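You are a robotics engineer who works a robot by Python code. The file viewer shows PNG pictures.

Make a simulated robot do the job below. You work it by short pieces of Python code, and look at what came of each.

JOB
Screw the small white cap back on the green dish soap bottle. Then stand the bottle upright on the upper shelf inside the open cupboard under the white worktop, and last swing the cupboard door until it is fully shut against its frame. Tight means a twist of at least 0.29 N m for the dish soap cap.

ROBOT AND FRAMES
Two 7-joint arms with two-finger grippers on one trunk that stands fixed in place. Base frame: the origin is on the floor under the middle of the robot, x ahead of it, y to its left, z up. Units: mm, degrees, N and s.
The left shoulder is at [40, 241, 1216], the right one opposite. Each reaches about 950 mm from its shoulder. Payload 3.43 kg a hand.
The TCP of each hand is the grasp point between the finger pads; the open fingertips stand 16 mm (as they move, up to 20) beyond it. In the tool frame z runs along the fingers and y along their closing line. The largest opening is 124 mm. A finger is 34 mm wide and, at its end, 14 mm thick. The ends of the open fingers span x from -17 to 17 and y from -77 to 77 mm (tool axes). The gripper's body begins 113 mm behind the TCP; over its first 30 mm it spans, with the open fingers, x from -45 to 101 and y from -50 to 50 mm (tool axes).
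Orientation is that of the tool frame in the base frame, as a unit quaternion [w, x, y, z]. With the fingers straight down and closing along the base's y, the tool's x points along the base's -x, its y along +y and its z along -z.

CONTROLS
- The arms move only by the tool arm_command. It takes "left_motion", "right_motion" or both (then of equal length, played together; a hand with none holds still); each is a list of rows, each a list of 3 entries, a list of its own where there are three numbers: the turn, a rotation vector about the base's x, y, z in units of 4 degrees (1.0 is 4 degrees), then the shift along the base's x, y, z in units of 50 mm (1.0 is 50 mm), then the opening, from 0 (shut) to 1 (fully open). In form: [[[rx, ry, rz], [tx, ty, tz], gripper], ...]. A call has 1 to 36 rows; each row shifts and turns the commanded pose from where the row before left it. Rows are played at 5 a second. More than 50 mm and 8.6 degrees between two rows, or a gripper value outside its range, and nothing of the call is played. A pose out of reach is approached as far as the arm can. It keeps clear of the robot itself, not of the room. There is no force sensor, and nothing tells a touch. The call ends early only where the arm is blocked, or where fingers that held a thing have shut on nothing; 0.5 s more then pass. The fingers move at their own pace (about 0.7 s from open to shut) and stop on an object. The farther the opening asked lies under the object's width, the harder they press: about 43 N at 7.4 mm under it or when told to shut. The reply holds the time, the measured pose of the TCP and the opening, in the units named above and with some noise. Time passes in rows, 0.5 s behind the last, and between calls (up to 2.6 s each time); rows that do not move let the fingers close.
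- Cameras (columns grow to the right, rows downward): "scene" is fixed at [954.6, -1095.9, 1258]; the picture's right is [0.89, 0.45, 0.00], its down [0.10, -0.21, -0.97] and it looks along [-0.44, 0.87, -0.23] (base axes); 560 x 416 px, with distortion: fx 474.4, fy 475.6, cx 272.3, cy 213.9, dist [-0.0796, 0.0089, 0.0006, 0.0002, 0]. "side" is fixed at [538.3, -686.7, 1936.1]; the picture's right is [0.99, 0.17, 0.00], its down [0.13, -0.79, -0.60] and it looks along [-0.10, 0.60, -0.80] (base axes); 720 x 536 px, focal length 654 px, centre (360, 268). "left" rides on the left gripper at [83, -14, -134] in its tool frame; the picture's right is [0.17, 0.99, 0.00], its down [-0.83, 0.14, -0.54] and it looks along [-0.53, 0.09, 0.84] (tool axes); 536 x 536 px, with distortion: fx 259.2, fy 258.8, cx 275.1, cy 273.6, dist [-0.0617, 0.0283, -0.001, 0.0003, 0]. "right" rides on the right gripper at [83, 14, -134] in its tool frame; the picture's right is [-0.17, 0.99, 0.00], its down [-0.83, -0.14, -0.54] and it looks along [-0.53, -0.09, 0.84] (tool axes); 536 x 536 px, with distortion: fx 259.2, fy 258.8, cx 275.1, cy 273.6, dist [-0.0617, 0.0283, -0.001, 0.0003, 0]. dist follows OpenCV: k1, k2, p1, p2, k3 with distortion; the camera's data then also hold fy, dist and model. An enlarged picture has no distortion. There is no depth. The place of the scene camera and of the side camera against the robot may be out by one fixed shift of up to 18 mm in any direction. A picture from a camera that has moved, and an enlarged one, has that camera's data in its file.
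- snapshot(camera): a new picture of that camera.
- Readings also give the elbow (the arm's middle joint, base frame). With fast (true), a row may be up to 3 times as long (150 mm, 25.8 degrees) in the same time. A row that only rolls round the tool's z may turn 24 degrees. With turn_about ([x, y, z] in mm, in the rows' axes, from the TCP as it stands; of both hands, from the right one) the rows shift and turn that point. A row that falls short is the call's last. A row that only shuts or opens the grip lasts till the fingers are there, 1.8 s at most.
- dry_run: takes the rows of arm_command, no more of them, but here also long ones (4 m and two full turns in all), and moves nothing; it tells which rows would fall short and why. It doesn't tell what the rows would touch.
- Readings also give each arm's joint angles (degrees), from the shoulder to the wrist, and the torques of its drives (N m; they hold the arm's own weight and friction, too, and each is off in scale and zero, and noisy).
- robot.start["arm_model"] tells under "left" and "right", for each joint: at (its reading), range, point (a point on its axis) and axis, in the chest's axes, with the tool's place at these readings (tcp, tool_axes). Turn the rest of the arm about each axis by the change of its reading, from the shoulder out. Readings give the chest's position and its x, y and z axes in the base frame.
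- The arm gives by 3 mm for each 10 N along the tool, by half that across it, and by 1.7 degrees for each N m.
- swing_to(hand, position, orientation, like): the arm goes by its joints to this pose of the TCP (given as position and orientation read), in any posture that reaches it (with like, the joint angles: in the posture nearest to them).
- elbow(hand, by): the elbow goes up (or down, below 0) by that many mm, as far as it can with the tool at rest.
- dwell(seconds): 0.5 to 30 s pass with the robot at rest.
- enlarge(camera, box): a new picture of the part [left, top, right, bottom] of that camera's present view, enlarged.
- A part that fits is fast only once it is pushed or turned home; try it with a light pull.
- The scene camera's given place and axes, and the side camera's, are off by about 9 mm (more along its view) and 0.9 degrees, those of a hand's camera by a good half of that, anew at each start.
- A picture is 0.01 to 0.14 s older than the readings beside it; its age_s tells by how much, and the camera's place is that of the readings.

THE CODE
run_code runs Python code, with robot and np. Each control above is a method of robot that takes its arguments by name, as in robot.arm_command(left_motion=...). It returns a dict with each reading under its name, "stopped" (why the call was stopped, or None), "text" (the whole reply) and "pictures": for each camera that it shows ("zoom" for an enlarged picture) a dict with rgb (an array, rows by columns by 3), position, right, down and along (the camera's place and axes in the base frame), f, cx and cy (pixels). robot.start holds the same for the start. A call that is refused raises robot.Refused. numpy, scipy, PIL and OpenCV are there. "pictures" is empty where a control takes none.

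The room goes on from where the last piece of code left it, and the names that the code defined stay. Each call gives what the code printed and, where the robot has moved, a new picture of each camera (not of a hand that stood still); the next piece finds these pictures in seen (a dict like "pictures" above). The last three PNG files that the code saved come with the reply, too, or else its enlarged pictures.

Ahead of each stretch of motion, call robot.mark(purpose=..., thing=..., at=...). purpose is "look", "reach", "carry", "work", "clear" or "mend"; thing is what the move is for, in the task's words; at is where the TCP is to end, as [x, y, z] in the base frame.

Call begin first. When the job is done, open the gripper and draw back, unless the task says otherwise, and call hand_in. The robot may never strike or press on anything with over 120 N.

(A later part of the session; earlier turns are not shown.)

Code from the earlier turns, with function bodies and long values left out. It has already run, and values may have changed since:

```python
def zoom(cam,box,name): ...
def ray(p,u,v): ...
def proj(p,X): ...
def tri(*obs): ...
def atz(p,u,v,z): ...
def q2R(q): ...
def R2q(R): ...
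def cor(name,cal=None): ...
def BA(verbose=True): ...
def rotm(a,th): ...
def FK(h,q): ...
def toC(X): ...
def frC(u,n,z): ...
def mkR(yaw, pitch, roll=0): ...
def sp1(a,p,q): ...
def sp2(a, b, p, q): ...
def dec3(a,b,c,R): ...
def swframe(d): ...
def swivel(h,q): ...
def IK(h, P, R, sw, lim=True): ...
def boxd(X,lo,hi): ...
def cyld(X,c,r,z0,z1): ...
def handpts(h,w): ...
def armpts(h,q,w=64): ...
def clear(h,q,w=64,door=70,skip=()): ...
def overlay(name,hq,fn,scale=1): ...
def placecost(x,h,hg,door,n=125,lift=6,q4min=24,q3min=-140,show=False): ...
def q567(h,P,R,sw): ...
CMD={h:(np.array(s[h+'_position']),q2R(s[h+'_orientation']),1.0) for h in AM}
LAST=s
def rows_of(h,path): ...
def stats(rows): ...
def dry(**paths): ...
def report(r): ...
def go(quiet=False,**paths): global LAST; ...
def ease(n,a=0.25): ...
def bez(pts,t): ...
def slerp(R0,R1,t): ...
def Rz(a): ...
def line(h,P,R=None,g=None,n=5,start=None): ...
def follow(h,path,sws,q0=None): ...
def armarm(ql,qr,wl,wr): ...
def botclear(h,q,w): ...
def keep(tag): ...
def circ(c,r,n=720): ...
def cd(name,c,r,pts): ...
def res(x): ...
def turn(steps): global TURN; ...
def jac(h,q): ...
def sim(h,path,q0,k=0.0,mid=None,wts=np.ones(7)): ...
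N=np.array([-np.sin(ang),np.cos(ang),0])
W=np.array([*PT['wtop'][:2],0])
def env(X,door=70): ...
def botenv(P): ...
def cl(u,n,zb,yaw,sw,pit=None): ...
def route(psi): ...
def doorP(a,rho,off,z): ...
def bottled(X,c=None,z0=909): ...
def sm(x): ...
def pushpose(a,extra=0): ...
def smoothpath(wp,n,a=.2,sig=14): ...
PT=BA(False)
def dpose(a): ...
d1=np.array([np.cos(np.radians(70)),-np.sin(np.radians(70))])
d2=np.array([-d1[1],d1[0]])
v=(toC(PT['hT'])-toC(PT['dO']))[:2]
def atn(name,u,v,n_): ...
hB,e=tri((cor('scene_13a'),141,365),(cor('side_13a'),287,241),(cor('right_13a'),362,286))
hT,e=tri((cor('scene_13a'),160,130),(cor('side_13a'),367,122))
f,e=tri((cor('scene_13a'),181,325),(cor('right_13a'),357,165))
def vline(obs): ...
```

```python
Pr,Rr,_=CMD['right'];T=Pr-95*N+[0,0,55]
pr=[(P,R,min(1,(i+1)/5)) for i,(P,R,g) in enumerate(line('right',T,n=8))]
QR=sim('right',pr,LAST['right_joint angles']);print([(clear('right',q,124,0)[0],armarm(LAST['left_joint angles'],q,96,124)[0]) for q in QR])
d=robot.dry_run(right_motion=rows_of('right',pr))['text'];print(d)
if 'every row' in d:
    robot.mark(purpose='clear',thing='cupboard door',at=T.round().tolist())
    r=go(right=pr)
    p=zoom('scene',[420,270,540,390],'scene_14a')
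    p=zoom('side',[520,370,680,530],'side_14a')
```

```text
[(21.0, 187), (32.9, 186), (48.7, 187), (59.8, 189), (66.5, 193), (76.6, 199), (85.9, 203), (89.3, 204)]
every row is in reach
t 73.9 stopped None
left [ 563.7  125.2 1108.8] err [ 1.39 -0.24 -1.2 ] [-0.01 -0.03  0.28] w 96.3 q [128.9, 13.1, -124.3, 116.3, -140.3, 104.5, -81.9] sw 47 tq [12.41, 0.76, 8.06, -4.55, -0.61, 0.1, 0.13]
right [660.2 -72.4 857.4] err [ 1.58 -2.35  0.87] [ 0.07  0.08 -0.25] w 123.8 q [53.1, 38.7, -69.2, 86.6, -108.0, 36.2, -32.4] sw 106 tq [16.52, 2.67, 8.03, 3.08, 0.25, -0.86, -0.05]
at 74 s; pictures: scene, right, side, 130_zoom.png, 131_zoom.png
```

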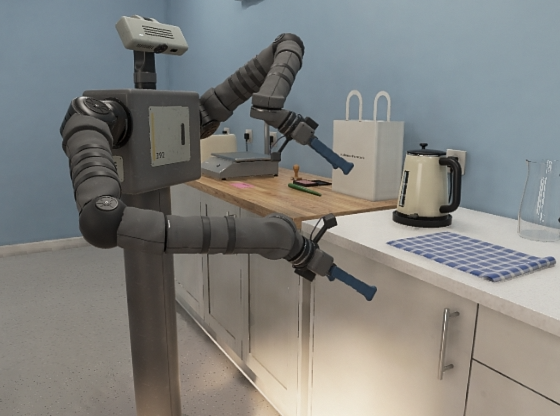

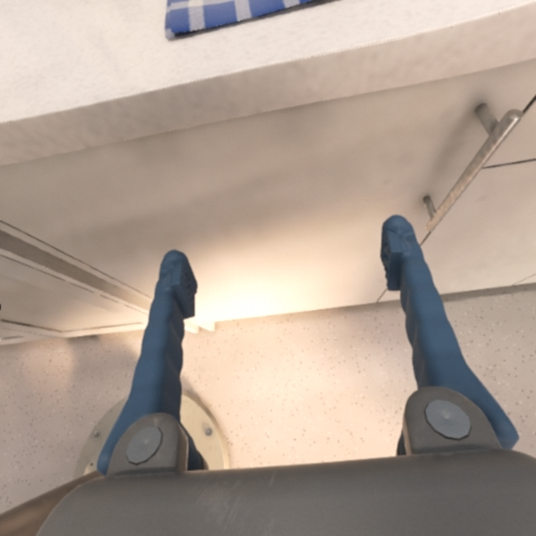

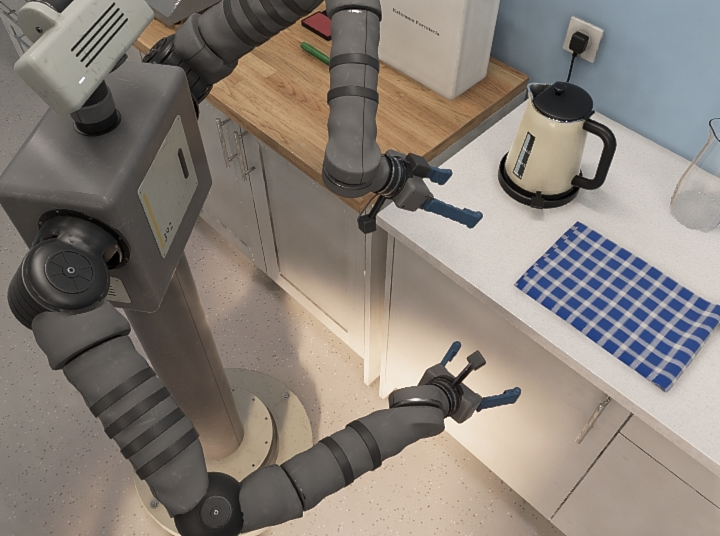

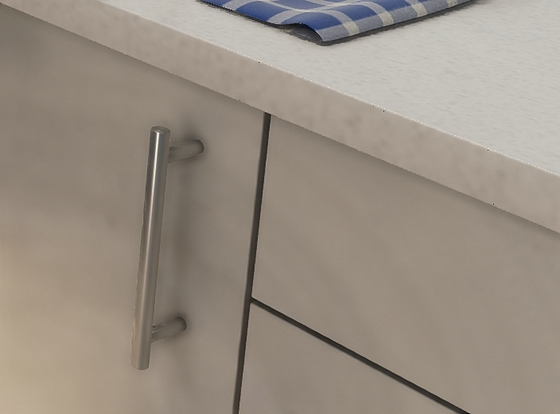

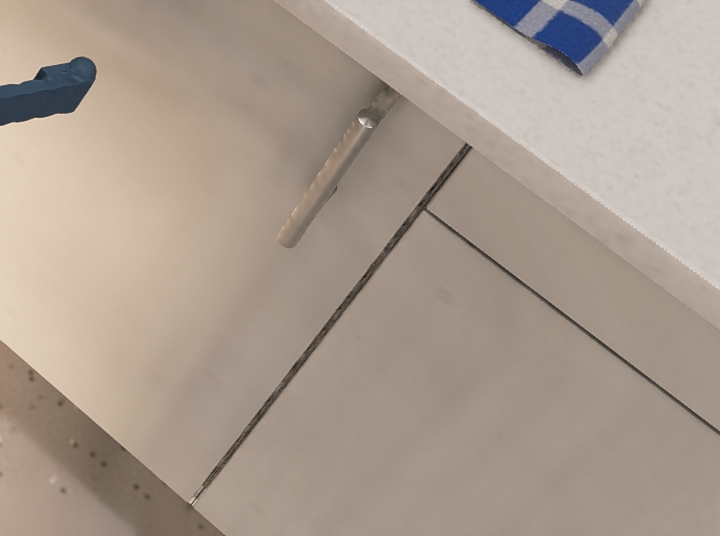

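Request:
hand_in()

```text
Handed in.
```

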